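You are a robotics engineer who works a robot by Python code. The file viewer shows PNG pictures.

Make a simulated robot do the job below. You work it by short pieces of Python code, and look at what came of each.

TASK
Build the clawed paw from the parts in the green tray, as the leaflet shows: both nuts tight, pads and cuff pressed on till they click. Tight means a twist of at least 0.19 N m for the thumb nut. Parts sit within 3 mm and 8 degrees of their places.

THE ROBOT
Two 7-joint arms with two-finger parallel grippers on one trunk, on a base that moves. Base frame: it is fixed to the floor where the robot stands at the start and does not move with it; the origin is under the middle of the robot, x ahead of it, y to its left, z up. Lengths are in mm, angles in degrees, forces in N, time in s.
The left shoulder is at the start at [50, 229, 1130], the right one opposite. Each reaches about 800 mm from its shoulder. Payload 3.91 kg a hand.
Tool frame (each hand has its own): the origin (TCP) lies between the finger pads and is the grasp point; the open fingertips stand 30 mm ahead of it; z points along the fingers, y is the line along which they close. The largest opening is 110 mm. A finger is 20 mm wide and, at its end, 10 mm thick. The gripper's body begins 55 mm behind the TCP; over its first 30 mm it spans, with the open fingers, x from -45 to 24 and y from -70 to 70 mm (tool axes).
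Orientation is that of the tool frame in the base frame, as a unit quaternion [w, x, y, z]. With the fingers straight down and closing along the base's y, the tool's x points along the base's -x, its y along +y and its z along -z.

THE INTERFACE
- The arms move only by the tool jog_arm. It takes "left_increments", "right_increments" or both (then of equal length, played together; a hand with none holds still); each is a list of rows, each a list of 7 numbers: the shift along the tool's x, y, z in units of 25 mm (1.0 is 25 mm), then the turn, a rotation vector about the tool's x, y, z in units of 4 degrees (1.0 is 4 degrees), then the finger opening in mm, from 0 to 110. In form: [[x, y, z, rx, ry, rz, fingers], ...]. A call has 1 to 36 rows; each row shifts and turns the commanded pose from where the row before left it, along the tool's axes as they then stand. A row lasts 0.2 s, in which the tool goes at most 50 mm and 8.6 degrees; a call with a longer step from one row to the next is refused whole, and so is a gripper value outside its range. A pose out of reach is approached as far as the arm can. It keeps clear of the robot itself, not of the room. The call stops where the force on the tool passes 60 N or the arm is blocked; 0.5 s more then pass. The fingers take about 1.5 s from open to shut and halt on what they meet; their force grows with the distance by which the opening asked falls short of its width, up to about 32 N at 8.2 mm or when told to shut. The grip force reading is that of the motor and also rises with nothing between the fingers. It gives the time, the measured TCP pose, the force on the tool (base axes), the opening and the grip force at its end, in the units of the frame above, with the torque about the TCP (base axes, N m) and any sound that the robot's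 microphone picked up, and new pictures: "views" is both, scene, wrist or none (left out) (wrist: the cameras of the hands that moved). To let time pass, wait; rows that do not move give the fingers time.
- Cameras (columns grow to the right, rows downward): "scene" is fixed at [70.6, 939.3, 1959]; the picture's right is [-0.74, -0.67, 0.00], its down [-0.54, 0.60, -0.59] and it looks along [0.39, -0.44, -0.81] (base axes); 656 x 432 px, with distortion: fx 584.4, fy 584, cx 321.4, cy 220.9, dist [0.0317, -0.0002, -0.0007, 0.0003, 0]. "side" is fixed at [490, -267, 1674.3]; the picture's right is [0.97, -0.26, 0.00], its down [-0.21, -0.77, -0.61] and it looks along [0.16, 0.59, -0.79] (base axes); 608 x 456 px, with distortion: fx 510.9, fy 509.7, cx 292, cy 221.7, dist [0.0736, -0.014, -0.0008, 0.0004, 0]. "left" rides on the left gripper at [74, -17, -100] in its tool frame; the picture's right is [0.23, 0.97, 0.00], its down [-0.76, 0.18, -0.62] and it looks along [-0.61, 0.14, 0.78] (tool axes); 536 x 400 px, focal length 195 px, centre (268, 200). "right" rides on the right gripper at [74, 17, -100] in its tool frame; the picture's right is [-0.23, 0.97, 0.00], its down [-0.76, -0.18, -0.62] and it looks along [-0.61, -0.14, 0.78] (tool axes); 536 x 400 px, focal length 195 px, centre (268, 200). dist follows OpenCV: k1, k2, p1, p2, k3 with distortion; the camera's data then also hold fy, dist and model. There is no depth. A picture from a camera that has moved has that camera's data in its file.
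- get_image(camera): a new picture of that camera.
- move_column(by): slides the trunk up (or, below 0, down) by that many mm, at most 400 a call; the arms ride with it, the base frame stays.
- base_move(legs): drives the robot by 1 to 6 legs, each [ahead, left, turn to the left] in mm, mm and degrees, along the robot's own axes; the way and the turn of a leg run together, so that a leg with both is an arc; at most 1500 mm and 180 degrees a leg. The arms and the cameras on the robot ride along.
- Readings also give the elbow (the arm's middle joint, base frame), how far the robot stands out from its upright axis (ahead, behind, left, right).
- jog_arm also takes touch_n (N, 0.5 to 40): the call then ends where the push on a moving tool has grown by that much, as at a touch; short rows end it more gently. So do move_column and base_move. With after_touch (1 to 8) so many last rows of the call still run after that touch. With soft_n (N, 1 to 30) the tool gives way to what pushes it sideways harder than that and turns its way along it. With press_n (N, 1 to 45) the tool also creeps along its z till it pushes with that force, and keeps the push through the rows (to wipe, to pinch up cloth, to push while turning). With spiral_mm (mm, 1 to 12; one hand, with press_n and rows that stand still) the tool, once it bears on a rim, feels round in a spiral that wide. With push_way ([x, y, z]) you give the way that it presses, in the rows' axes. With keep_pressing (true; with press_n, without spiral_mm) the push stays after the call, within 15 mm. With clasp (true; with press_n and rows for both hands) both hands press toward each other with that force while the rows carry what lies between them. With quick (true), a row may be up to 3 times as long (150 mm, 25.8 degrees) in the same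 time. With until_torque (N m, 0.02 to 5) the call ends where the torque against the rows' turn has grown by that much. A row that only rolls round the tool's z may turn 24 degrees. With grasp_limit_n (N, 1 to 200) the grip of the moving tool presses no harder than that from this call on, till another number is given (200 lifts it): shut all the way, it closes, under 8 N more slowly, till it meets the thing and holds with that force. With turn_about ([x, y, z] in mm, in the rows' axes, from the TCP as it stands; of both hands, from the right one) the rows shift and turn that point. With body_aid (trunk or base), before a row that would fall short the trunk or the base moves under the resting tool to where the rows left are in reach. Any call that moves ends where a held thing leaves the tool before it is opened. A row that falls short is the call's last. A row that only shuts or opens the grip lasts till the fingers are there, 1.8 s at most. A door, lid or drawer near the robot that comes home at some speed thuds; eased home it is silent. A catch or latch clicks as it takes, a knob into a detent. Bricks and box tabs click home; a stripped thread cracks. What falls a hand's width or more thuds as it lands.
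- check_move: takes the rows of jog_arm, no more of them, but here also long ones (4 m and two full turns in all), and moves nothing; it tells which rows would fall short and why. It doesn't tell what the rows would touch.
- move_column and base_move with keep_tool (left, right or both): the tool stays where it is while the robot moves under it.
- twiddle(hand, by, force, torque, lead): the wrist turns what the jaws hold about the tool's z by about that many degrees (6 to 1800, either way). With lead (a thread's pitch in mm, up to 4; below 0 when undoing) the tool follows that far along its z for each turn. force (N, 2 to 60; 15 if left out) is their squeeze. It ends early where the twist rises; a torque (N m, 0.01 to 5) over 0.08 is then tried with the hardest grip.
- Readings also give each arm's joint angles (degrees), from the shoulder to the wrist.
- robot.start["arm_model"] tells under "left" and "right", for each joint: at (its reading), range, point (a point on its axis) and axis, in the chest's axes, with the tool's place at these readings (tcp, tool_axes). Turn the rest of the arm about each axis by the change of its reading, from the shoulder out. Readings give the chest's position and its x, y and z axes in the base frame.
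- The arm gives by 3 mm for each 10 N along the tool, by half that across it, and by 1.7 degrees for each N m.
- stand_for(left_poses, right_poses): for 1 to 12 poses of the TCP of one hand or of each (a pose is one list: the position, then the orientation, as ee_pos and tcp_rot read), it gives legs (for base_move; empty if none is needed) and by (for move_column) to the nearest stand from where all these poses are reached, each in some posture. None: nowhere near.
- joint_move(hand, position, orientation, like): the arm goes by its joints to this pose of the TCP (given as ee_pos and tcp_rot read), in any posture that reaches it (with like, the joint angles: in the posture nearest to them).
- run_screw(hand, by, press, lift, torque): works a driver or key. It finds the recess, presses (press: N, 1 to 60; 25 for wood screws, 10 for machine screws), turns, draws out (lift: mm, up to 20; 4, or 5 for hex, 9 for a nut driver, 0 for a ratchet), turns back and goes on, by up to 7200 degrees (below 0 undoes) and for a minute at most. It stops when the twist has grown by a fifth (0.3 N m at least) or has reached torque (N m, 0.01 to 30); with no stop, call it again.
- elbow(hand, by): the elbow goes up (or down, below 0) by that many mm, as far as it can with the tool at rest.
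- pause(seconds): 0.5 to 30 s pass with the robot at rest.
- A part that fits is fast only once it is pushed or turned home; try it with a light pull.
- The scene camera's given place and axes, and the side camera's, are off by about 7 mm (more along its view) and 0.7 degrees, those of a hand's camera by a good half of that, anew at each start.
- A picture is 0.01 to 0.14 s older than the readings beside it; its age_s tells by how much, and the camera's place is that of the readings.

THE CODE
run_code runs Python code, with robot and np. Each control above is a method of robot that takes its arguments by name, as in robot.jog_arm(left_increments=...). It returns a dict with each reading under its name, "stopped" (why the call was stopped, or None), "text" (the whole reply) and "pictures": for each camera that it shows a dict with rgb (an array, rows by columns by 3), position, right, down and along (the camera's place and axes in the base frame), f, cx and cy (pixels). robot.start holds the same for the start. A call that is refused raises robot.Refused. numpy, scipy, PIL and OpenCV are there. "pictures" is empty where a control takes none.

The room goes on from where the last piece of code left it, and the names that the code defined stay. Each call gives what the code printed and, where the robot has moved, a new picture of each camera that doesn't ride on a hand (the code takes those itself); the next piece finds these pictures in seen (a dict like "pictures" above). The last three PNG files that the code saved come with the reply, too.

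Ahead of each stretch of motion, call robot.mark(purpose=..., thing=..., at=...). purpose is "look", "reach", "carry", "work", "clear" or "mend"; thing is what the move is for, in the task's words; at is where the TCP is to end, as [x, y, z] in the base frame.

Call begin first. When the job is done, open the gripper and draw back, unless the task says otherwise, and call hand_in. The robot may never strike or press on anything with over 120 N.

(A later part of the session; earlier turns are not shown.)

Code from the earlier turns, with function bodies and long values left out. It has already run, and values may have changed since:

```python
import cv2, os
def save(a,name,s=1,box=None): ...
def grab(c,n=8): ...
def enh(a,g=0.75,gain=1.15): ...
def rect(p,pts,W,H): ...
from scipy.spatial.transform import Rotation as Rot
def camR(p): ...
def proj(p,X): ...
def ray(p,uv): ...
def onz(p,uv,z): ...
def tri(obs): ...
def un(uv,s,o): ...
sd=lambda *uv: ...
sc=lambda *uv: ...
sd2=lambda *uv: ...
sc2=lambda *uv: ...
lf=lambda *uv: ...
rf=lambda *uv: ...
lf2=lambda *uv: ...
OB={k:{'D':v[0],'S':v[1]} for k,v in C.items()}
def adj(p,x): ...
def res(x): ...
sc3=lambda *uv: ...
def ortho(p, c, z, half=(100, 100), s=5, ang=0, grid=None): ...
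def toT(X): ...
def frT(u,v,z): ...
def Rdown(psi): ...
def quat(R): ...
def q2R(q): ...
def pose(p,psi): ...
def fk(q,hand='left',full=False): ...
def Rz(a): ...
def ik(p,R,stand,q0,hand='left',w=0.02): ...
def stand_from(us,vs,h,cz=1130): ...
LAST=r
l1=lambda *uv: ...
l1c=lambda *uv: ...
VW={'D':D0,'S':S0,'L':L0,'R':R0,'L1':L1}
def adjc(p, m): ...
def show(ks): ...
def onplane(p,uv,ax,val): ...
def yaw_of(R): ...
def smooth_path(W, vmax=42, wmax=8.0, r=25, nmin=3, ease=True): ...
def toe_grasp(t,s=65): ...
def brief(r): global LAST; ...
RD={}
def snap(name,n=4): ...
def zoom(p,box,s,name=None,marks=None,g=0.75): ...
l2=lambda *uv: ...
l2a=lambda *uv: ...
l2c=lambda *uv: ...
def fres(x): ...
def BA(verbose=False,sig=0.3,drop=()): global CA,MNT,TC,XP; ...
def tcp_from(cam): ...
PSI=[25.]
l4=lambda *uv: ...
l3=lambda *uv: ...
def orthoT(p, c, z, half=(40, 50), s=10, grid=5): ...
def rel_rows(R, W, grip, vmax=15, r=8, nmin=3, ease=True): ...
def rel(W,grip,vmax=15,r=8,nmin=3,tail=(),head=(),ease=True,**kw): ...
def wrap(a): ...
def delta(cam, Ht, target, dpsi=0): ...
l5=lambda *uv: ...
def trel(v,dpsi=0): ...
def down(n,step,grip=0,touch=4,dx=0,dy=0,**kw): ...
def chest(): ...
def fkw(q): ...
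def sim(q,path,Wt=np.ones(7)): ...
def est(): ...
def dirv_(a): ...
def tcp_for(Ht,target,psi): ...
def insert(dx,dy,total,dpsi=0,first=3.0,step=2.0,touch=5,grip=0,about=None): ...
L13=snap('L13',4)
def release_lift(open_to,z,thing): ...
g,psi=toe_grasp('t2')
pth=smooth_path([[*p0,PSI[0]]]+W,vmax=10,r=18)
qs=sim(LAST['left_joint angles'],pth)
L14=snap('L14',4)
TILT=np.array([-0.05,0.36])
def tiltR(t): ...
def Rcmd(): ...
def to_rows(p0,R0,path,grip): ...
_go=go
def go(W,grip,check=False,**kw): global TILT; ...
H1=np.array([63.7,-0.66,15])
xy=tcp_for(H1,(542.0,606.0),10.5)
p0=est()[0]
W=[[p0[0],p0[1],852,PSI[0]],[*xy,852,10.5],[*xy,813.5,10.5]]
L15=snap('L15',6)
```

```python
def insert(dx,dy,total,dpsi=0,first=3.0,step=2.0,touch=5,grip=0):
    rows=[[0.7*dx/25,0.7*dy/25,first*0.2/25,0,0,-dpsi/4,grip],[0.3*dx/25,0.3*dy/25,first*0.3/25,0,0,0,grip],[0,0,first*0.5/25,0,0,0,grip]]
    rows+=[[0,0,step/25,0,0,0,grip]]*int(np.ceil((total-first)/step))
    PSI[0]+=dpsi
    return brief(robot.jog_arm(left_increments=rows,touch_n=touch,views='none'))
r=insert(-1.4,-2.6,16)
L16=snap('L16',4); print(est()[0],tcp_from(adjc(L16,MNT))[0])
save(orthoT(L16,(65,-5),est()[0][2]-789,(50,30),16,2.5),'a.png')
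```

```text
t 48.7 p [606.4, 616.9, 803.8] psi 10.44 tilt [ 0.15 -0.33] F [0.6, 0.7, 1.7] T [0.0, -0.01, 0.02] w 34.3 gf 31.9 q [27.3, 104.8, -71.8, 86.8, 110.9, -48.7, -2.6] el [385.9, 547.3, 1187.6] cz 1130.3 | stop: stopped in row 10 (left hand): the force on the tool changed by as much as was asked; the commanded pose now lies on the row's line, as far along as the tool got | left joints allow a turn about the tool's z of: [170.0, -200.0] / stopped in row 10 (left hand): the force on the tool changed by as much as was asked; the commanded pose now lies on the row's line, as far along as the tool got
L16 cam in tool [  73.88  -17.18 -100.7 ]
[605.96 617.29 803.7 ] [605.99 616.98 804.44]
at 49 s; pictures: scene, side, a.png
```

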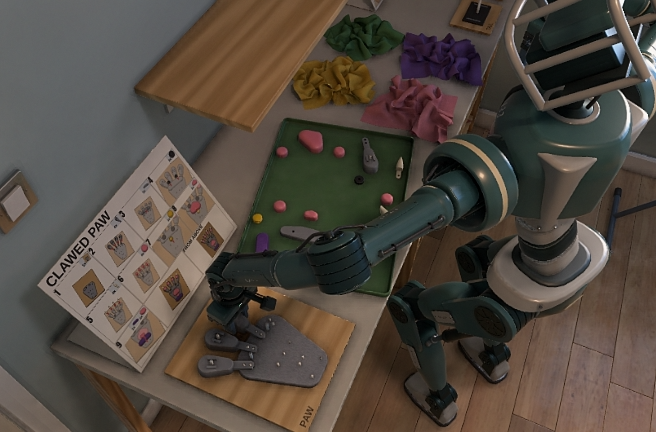

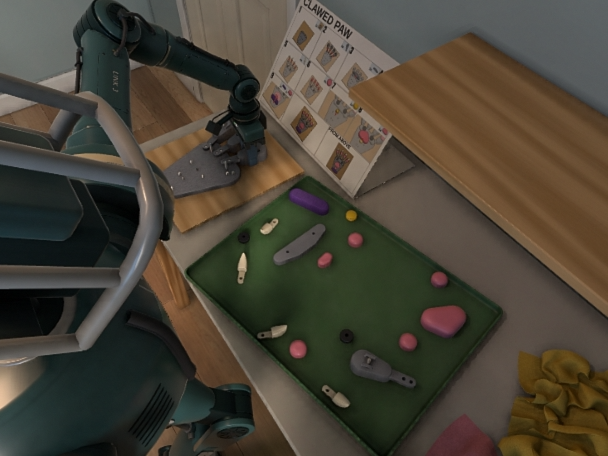

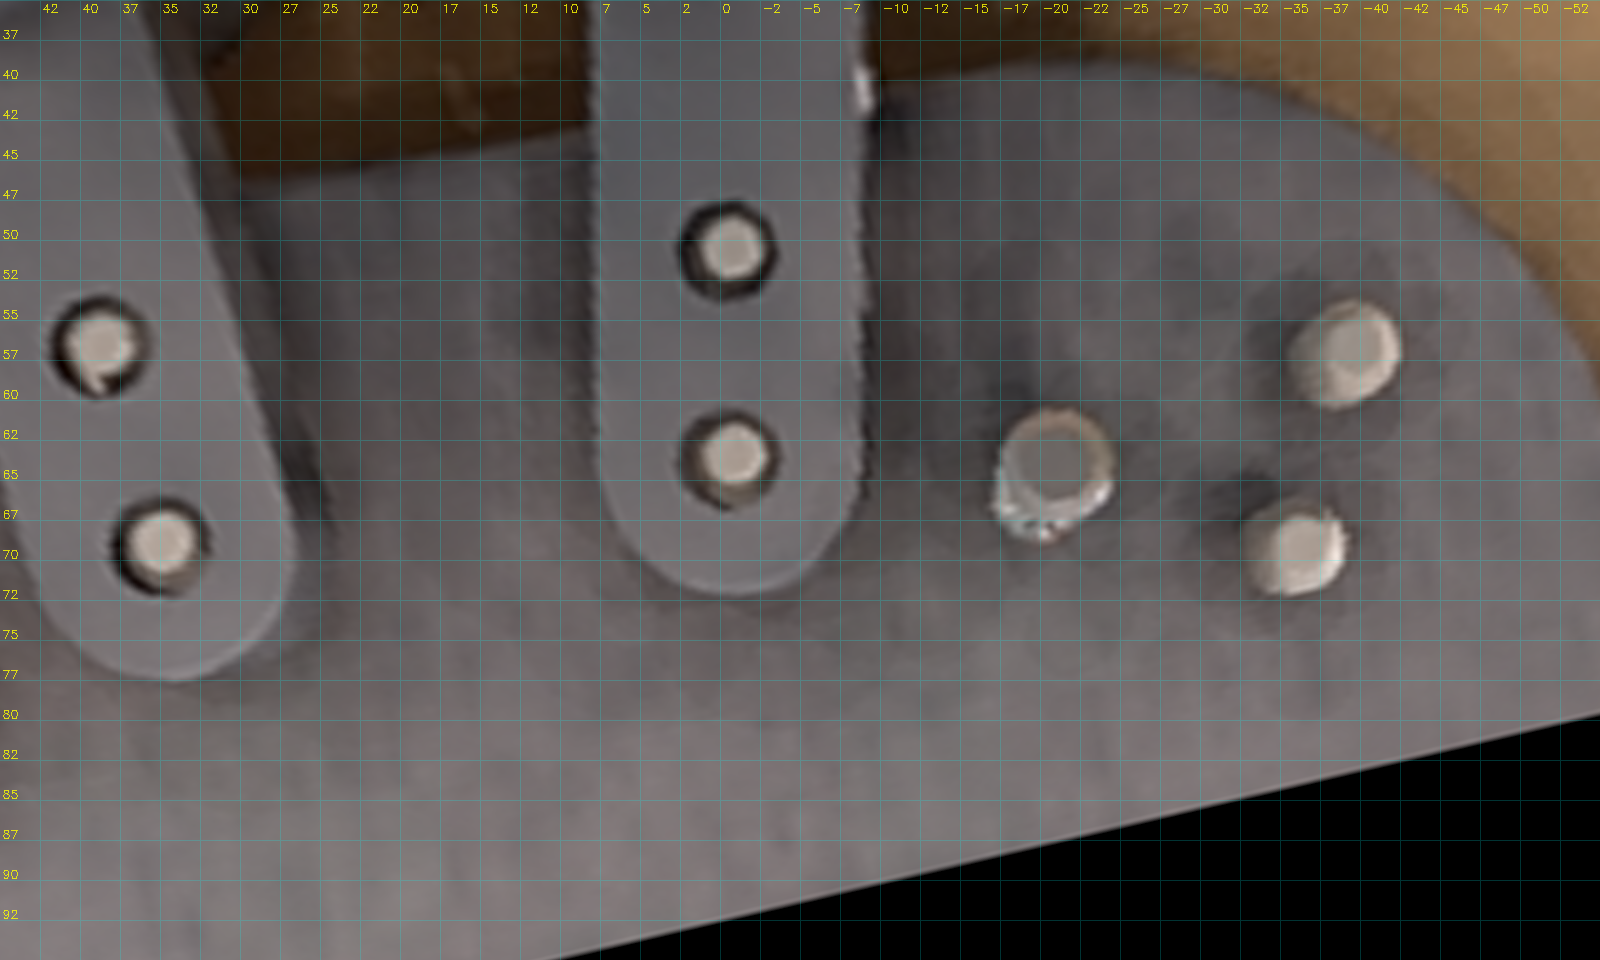

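```python
p,R=est(); P4a=p+R@[69.3,-36.3,14.7]; print(P4a,p+R@[63.4,-0.8,14.7])
g,psi=toe_grasp('t4'); psi-=360; print(g,psi)
release_lift(44,854,'third toe')
p0=est()[0]
W=[[p0[0],p0[1],856,PSI[0]],[g[0],g[1],856,psi],[g[0],g[1],799,psi]]
rows=go(W,44,check=True,r=18)
pth=smooth_path([[*p0,PSI[0]]]+W,vmax=10,r=18); qs=sim(LAST['left_joint angles'],pth); print(np.round(qs[-1]),toT(fkw(qs[-1])[2][3]))
robot.mark(purpose='reach',thing='fourth toe',at=[float(g[0]),float(g[1]),799])
r=go(W,lambda n:[44]*5+[56]*(n-5),r=18,tail=[[0,0,0,0,0,0,0]])
L17=snap('L17',4); print(est()[0],tcp_from(adjc(L17,MNT))[0])
save(orthoT(L17,(15,0),est()[0][2]-781.2,(30,62),10),'a.png'); save(enh(L17['rgb']),'b.png',2)
```

```text
[544.44 568.94 789.1 ] [543.8  604.92 788.92]
[714.85  37.14 781.3 ] -219.71159227632793
t 49.2 p [606.3, 616.9, 803.7] psi 10.78 tilt [ 0.02 -0.23] F [-0.7, -0.5, 0.1] T [-0.01, -0.01, 0.0] w 44.0 gf 0.0 q [27.2, 104.8, -71.8, 86.8, 110.9, -48.7, -2.2] el [385.9, 547.3, 1187.6] cz 1130.3 | stop: None | left joints allow a turn about the tool's z of: [170.0, -200.0]
33 every row is in reach
[  56.   26.  -72.   95.   60.  -94. -147.] [ 16.49  14.44 976.61]
t 57.3 p [712.3, 35.2, 798.6] psi 140.01 tilt [-0.19 -0.18] F [-0.3, 0.8, -0.5] T [0.01, 0.01, 0.04] w 34.4 gf 32.1 q [55.9, 26.0, -71.2, 95.5, 60.2, -94.6, -146.5] el [611.7, 318.6, 972.0] cz 1130.3 | stop: None | left joints allow a turn about the tool's z of: [30.0, -340.0]
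L17 cam in tool [  72.31  -17.69 -101.72]
[712.2   35.64 798.43] [711.83  36.51 800.22]
at 57 s; pictures: scene, side, a.png, b.png
```

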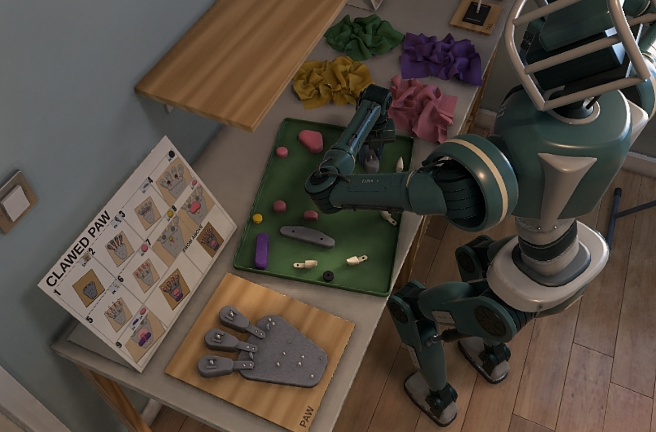

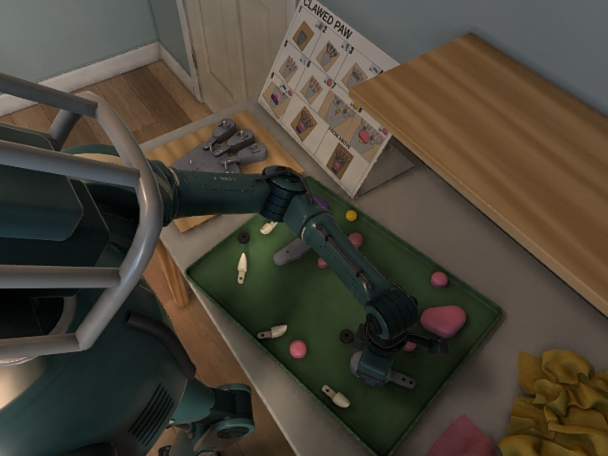

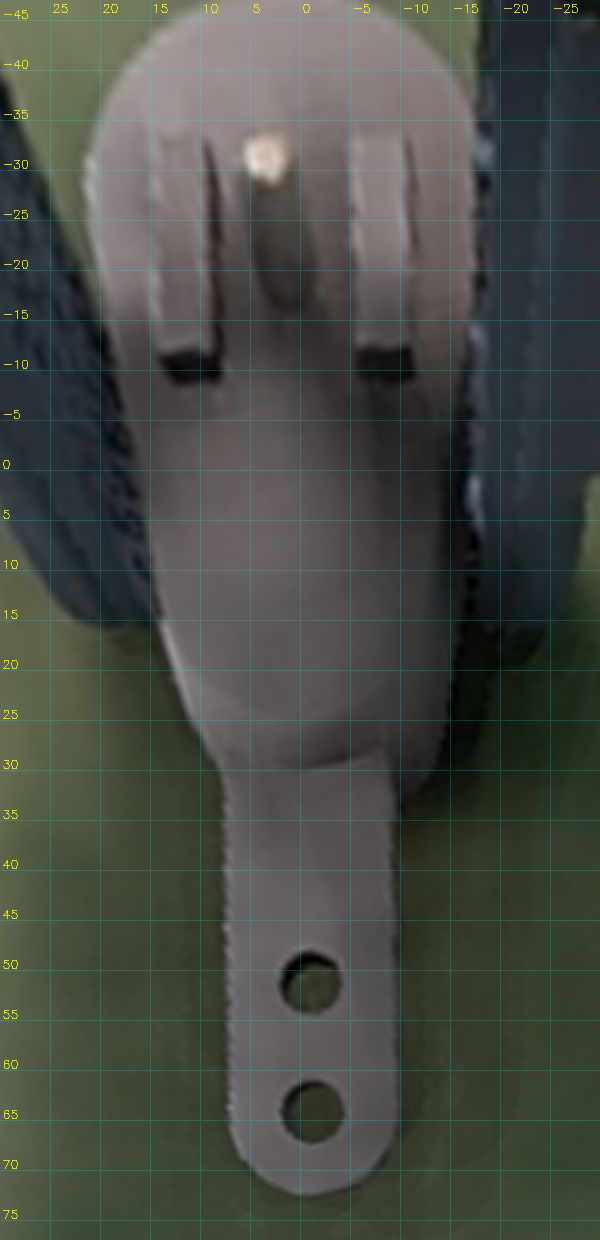

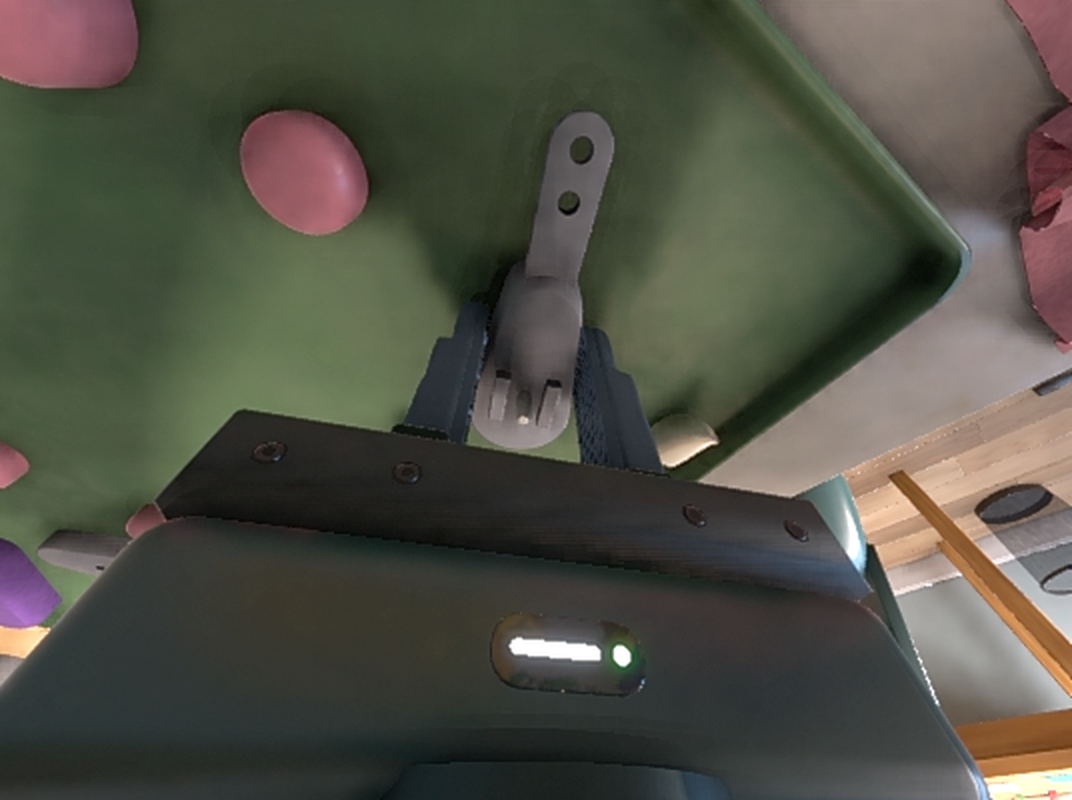

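```python
H1=np.array([64.2,-1.25,17.5]); H2=np.array([51.3,-1.0,17.5])
xy=tcp_for(H1,(544.0,569.0),-6.2); p0=est()[0]
W=[[p0[0],p0[1],853,PSI[0]],[*xy,853,-6.2],[*xy,815.5,-6.2]]
go(W,0,check=True,r=22)
robot.mark(purpose='carry',thing='fourth toe',at=[*map(float,xy),806])
r=go(W,0,r=22)
L18=snap('L18',6); print(est()[0],tcp_from(adjc(L18,MNT))[0],xy)
save(orthoT(L18,(65,10),est()[0][2]-789,(50,30),16,2.5),'a.png'); save(enh(L18['rgb']),'b.png',2)
```

```text
31 every row is in reach
t 64.0 p [606.4, 564.4, 815.7] psi -6.07 tilt [ 0.22 -0.13] F [-0.1, -0.1, -0.7] T [0.01, 0.02, 0.0] w 34.4 gf 32.4 q [23.4, 108.2, -66.5, 99.0, 104.6, -47.0, -6.3] el [382.1, 546.5, 1208.4] cz 1130.3 | stop: None | left joints allow a turn about the tool's z of: [160.0, -180.0]
L18 cam in tool [  74.19  -16.37 -101.48]
[606.71 564.51 815.56] [605.89 565.24 817.16] [607.96 563.31]
at 64 s; pictures: scene, side, a.png, b.png
```

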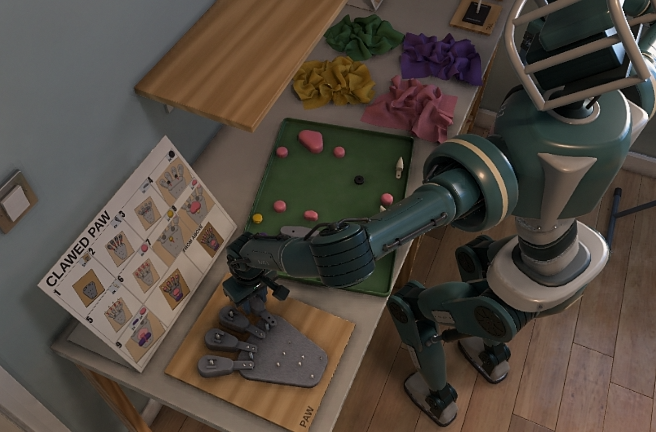

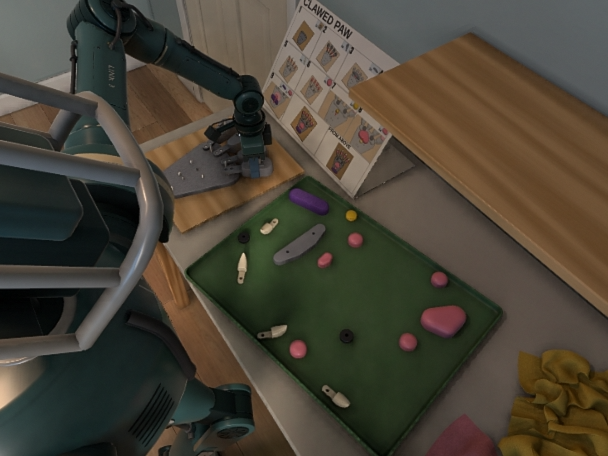

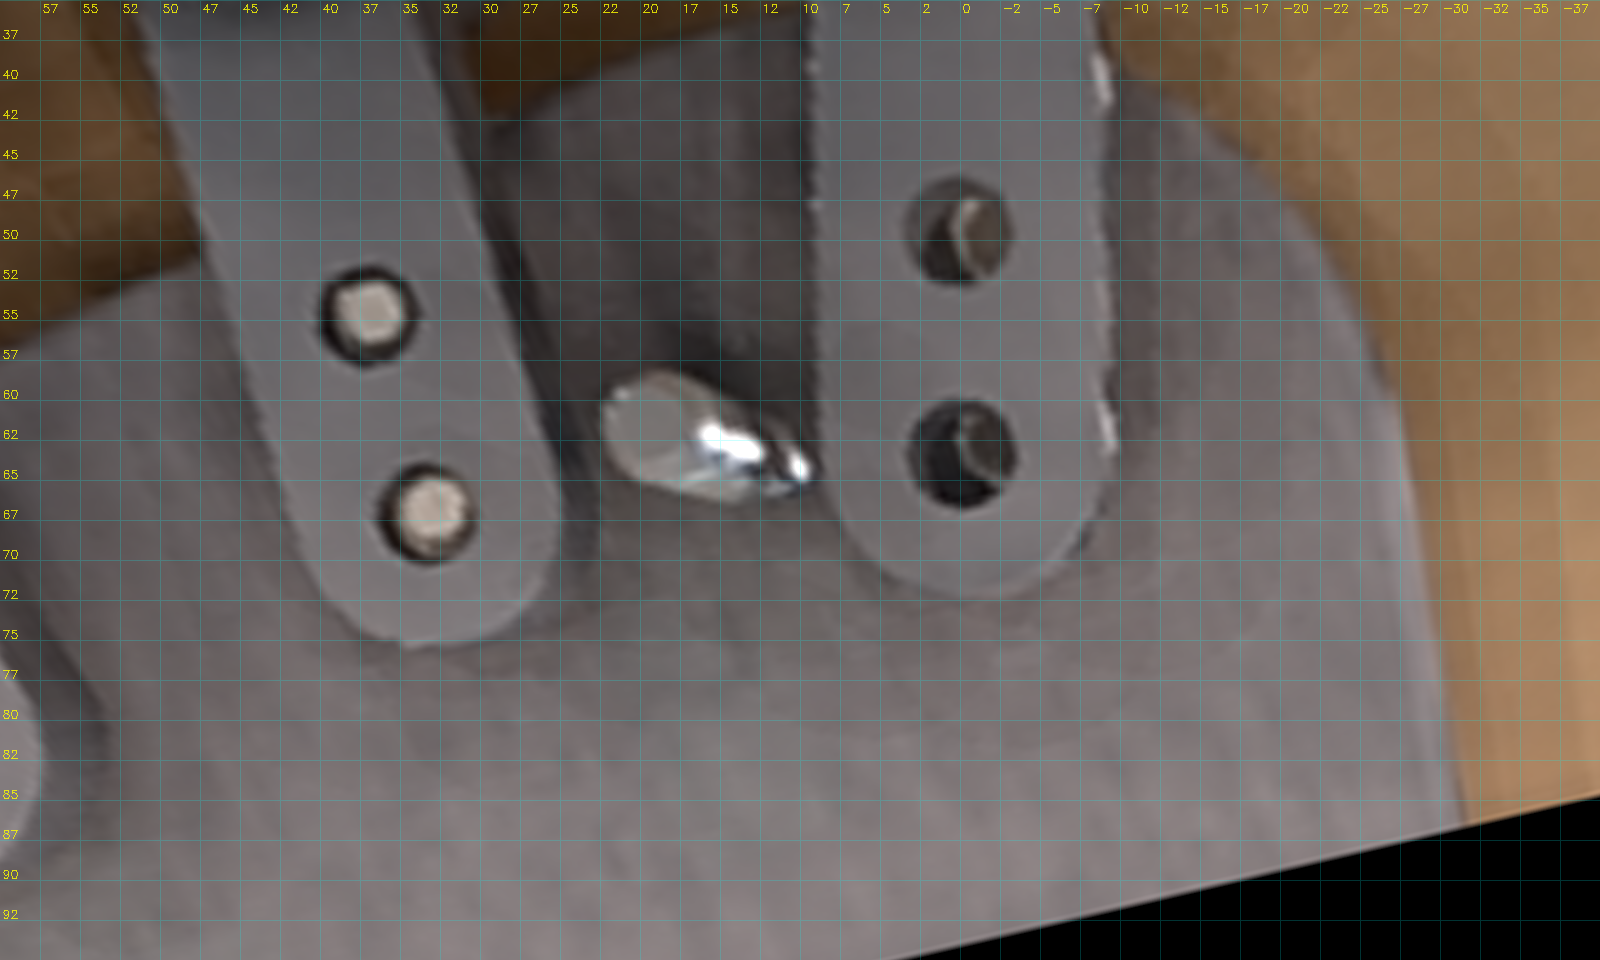

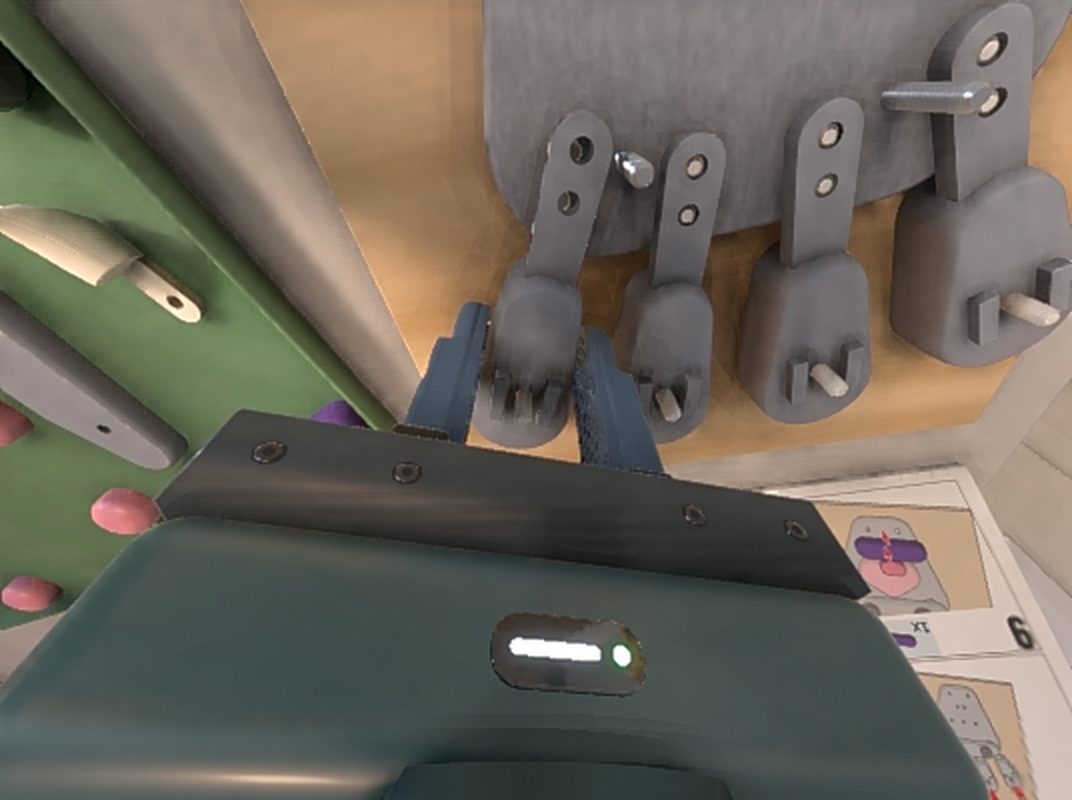

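```python
r=insert(-1.75,-1.35,15)
L19=snap('L19',4); print(est()[0],tcp_from(adjc(L19,MNT))[0])
save(orthoT(L19,(65,10),est()[0][2]-789,(50,30),16,2.5),'a.png'); zoom(L19,(270,0,536,220),6,'b.png');
```

```text
t 66.1 p [607.7, 563.3, 806.9] psi -6.07 tilt [0. 0.] F [-0.9, -0.7, -0.1] T [0.01, -0.02, 0.01] w 34.4 gf 32.0 q [22.9, 106.7, -66.4, 98.3, 103.5, -46.9, -5.5] el [387.7, 546.5, 1200.0] cz 1130.3 | stop: stopped in row 8 (left hand): the force on the tool changed by as much as was asked; the commanded pose now lies on the row's line, as far along as the tool got | left joints allow a turn about the tool's z of: [160.0, -180.0] / stopped in row 8 (left hand): the force on the tool changed by as much as was asked; the commanded pose now lies on the row's line, as far along as the tool got
L19 cam in tool [  72.75  -17.6  -100.1 ]
[607.96 562.93 806.59] [608.46 562.45 806.93]
at 66 s; pictures: scene, side, a.png, b.png
```

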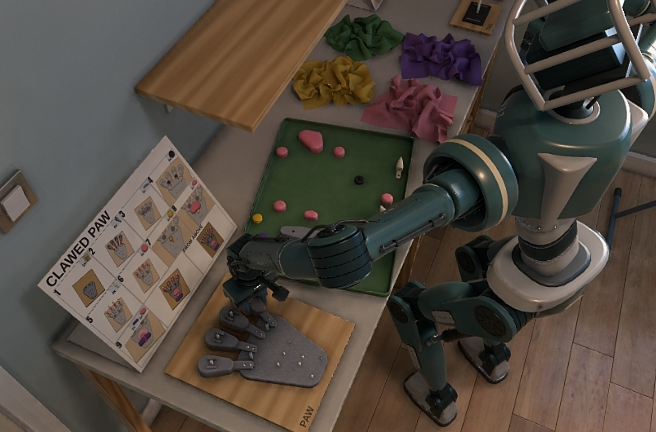

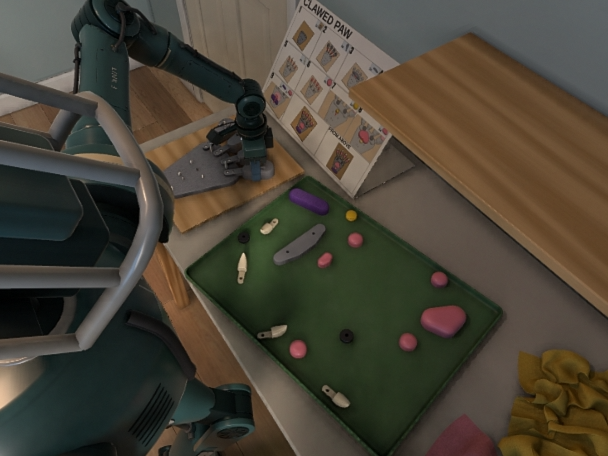

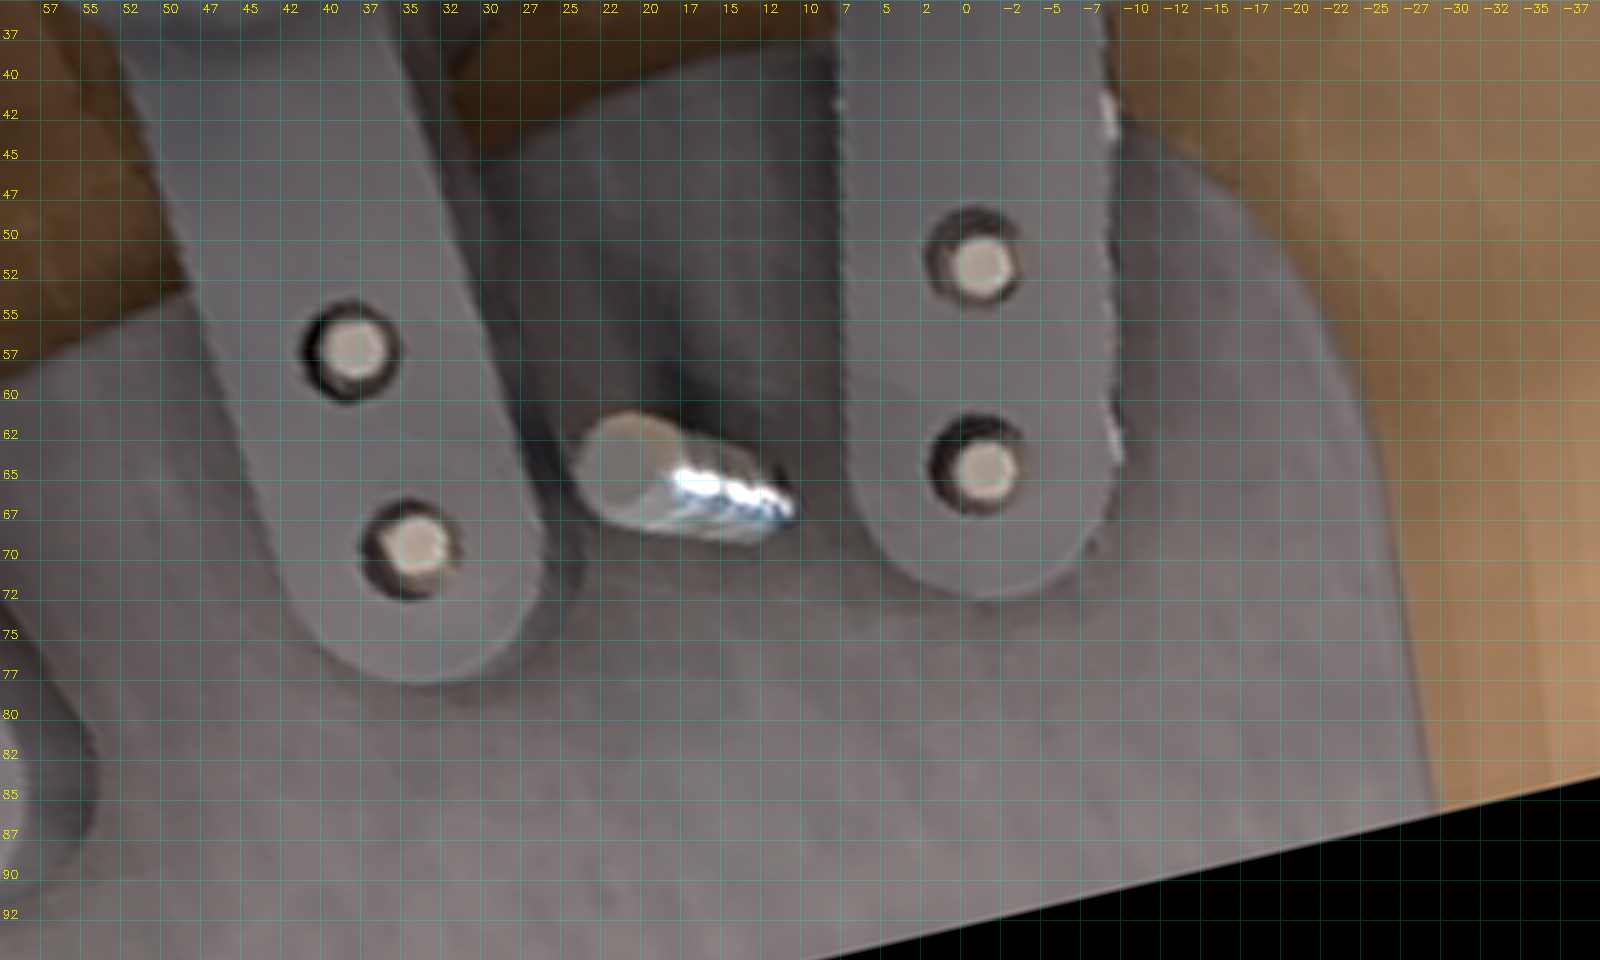

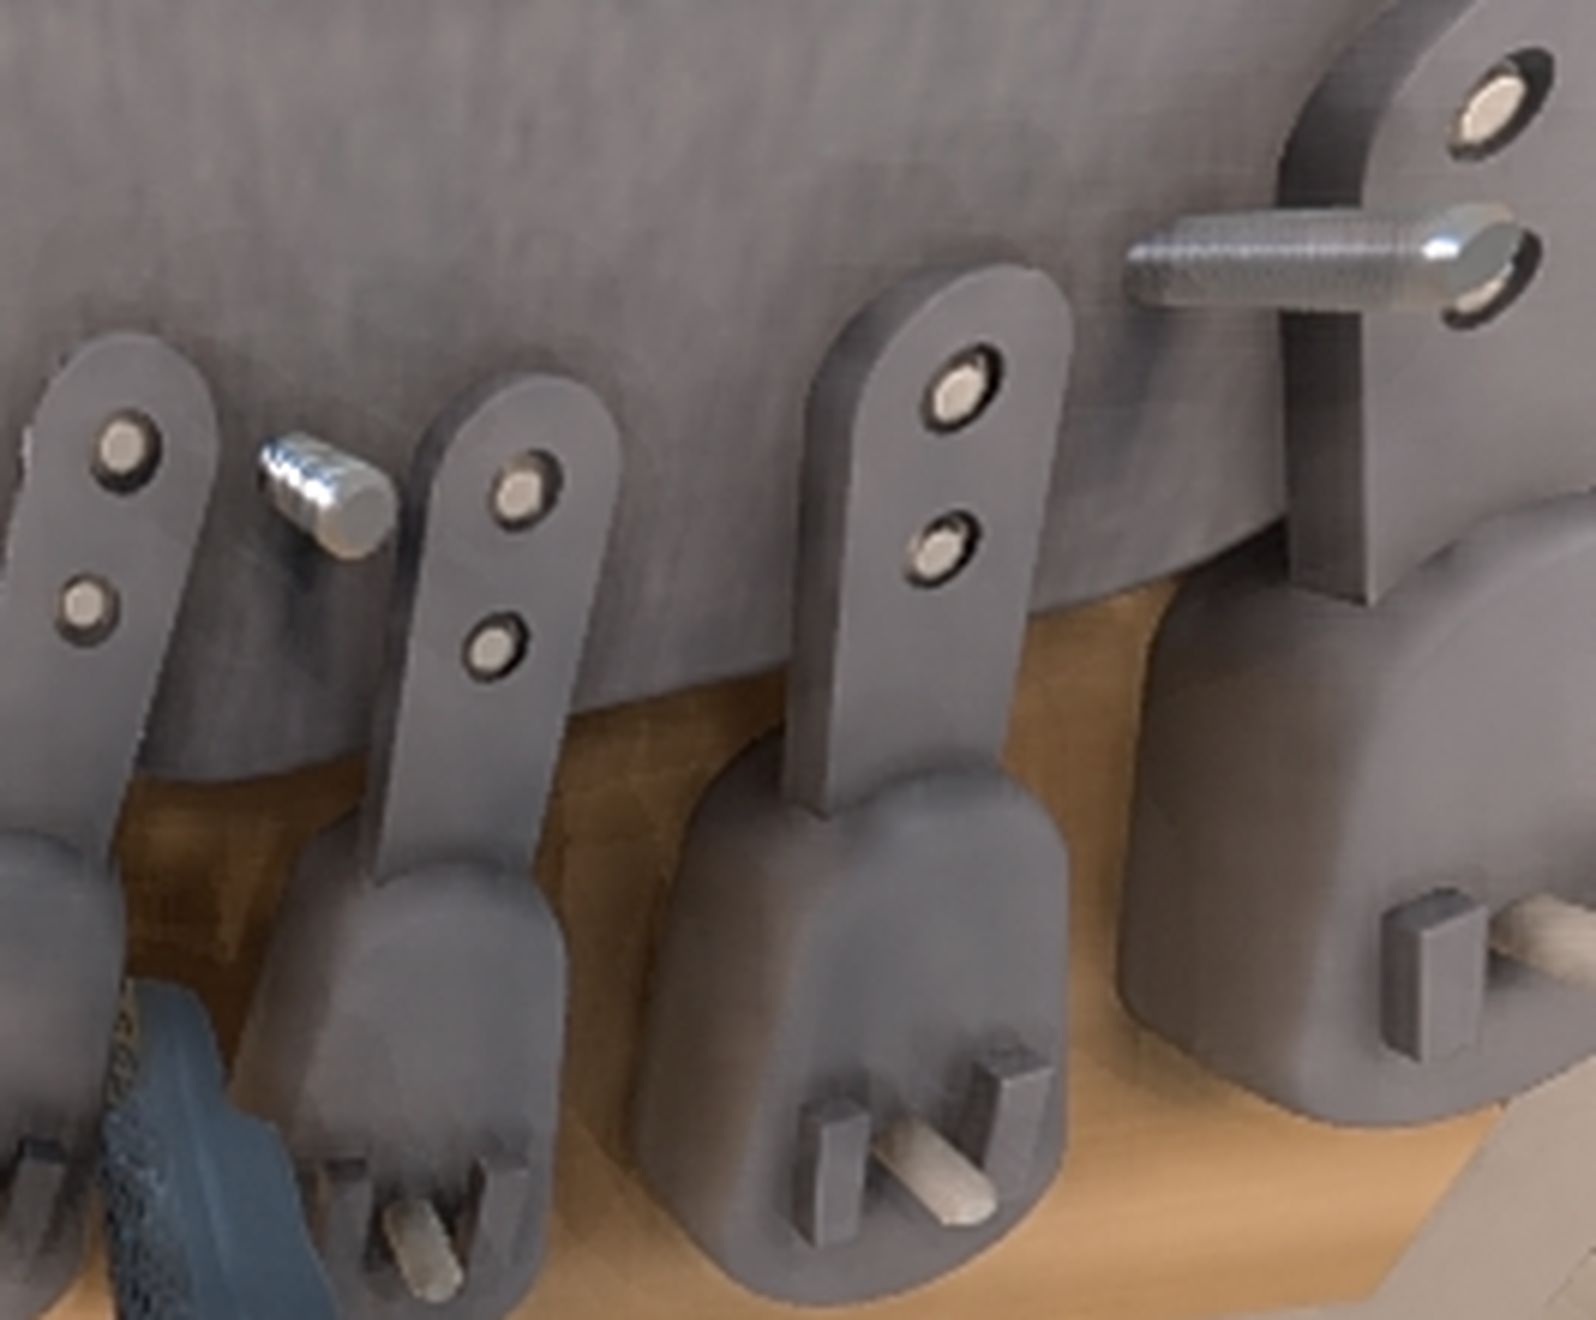

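```python
def patch(cam,X,half=5,s=12,src=None):
    n=int(2*half*s); jj,ii=np.meshgrid(np.arange(n),np.arange(n))
    P=np.stack([X[0]-(ii-(n-1)/2)/s,X[1]-(jj-(n-1)/2)/s,np.full(ii.shape,X[2])],-1)
    uv=proj(cam,P.reshape(-1,3)).reshape(n,n,2).astype(np.float32)
    return cv2.remap(cam['rgbf'],uv[...,0],uv[...,1],cv2.INTER_CUBIC),P
def find_blob(cam,X,rad=1.9,half=5,sign=1,ring=3.0):
    im,P=patch(cam,X,half); g_=sign*im.mean(2); s=12
    k=int(ring*s); yy,xx=np.mgrid[-k:k+1,-k:k+1]; rr=np.hypot(xx,yy)/s
    K=(rr<rad)/np.sum(rr<rad)-((rr>=rad)&(rr<ring))/np.sum((rr>=rad)&(rr<ring))
    f=cv2.filter2D(g_,-1,K.astype(np.float32),borderType=cv2.BORDER_REPLICATE)
    i,j=np.unravel_index(np.argmax(f),f.shape)
    v=enh(np.clip(im,0,255)); cv2.circle(v,(int(j),int(i)),int(rad*s),(255,0,0),1)
    return P[i,j],v,f[i,j]
PM={'P1a':[509.2,668.8],'P1b':[518.7,677.6],'P2a':[530.6,640.0],'P2b':[542.2,645.8],'P3a':[542.8,605.5],'P3b':[555.6,608.0],'P4a':[544.2,569.2],'P4b':[557.1,568.0]}
vis={'L8':['P1a','P1b'],'L9':['P1a','P1b'],'L12':['P1a','P1b'],'L13':['P1a','P1b','P2a','P2b'],'L15':['P1a','P1b','P2a','P2b'],'L16':['P1a','P1b','P2a','P2b','P3a','P3b'],'L18':['P1a','P2a','P2b','P3a','P3b'],'L19':['P1a','P2a','P2b','P3a','P3b','P4a','P4b']}
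tiles=[]
for v,ks in vis.items():
    VW[v]=RD[v]; c=adjc(RD[v],MNT); row=[]
    for k in ks:
        X,im,sc_=find_blob(c,[*PM[k],788.5]); uv=proj(c,X)[0]
        if 2<uv[0]<533 and 2<uv[1]<398: OB.setdefault(k,{})[v]=uv
        row.append(im)
    tiles.append(np.hstack(row+[np.zeros_like(im)]*(7-len(row))))
save(np.vstack(tiles),'a.png',1.4)
zoom(L16,(170,0,536,240),4,'b.png'); zoom(L13,(130,0,536,240),4,'c.png');
```

```text
at 66 s; pictures: a.png, b.png, c.png
```

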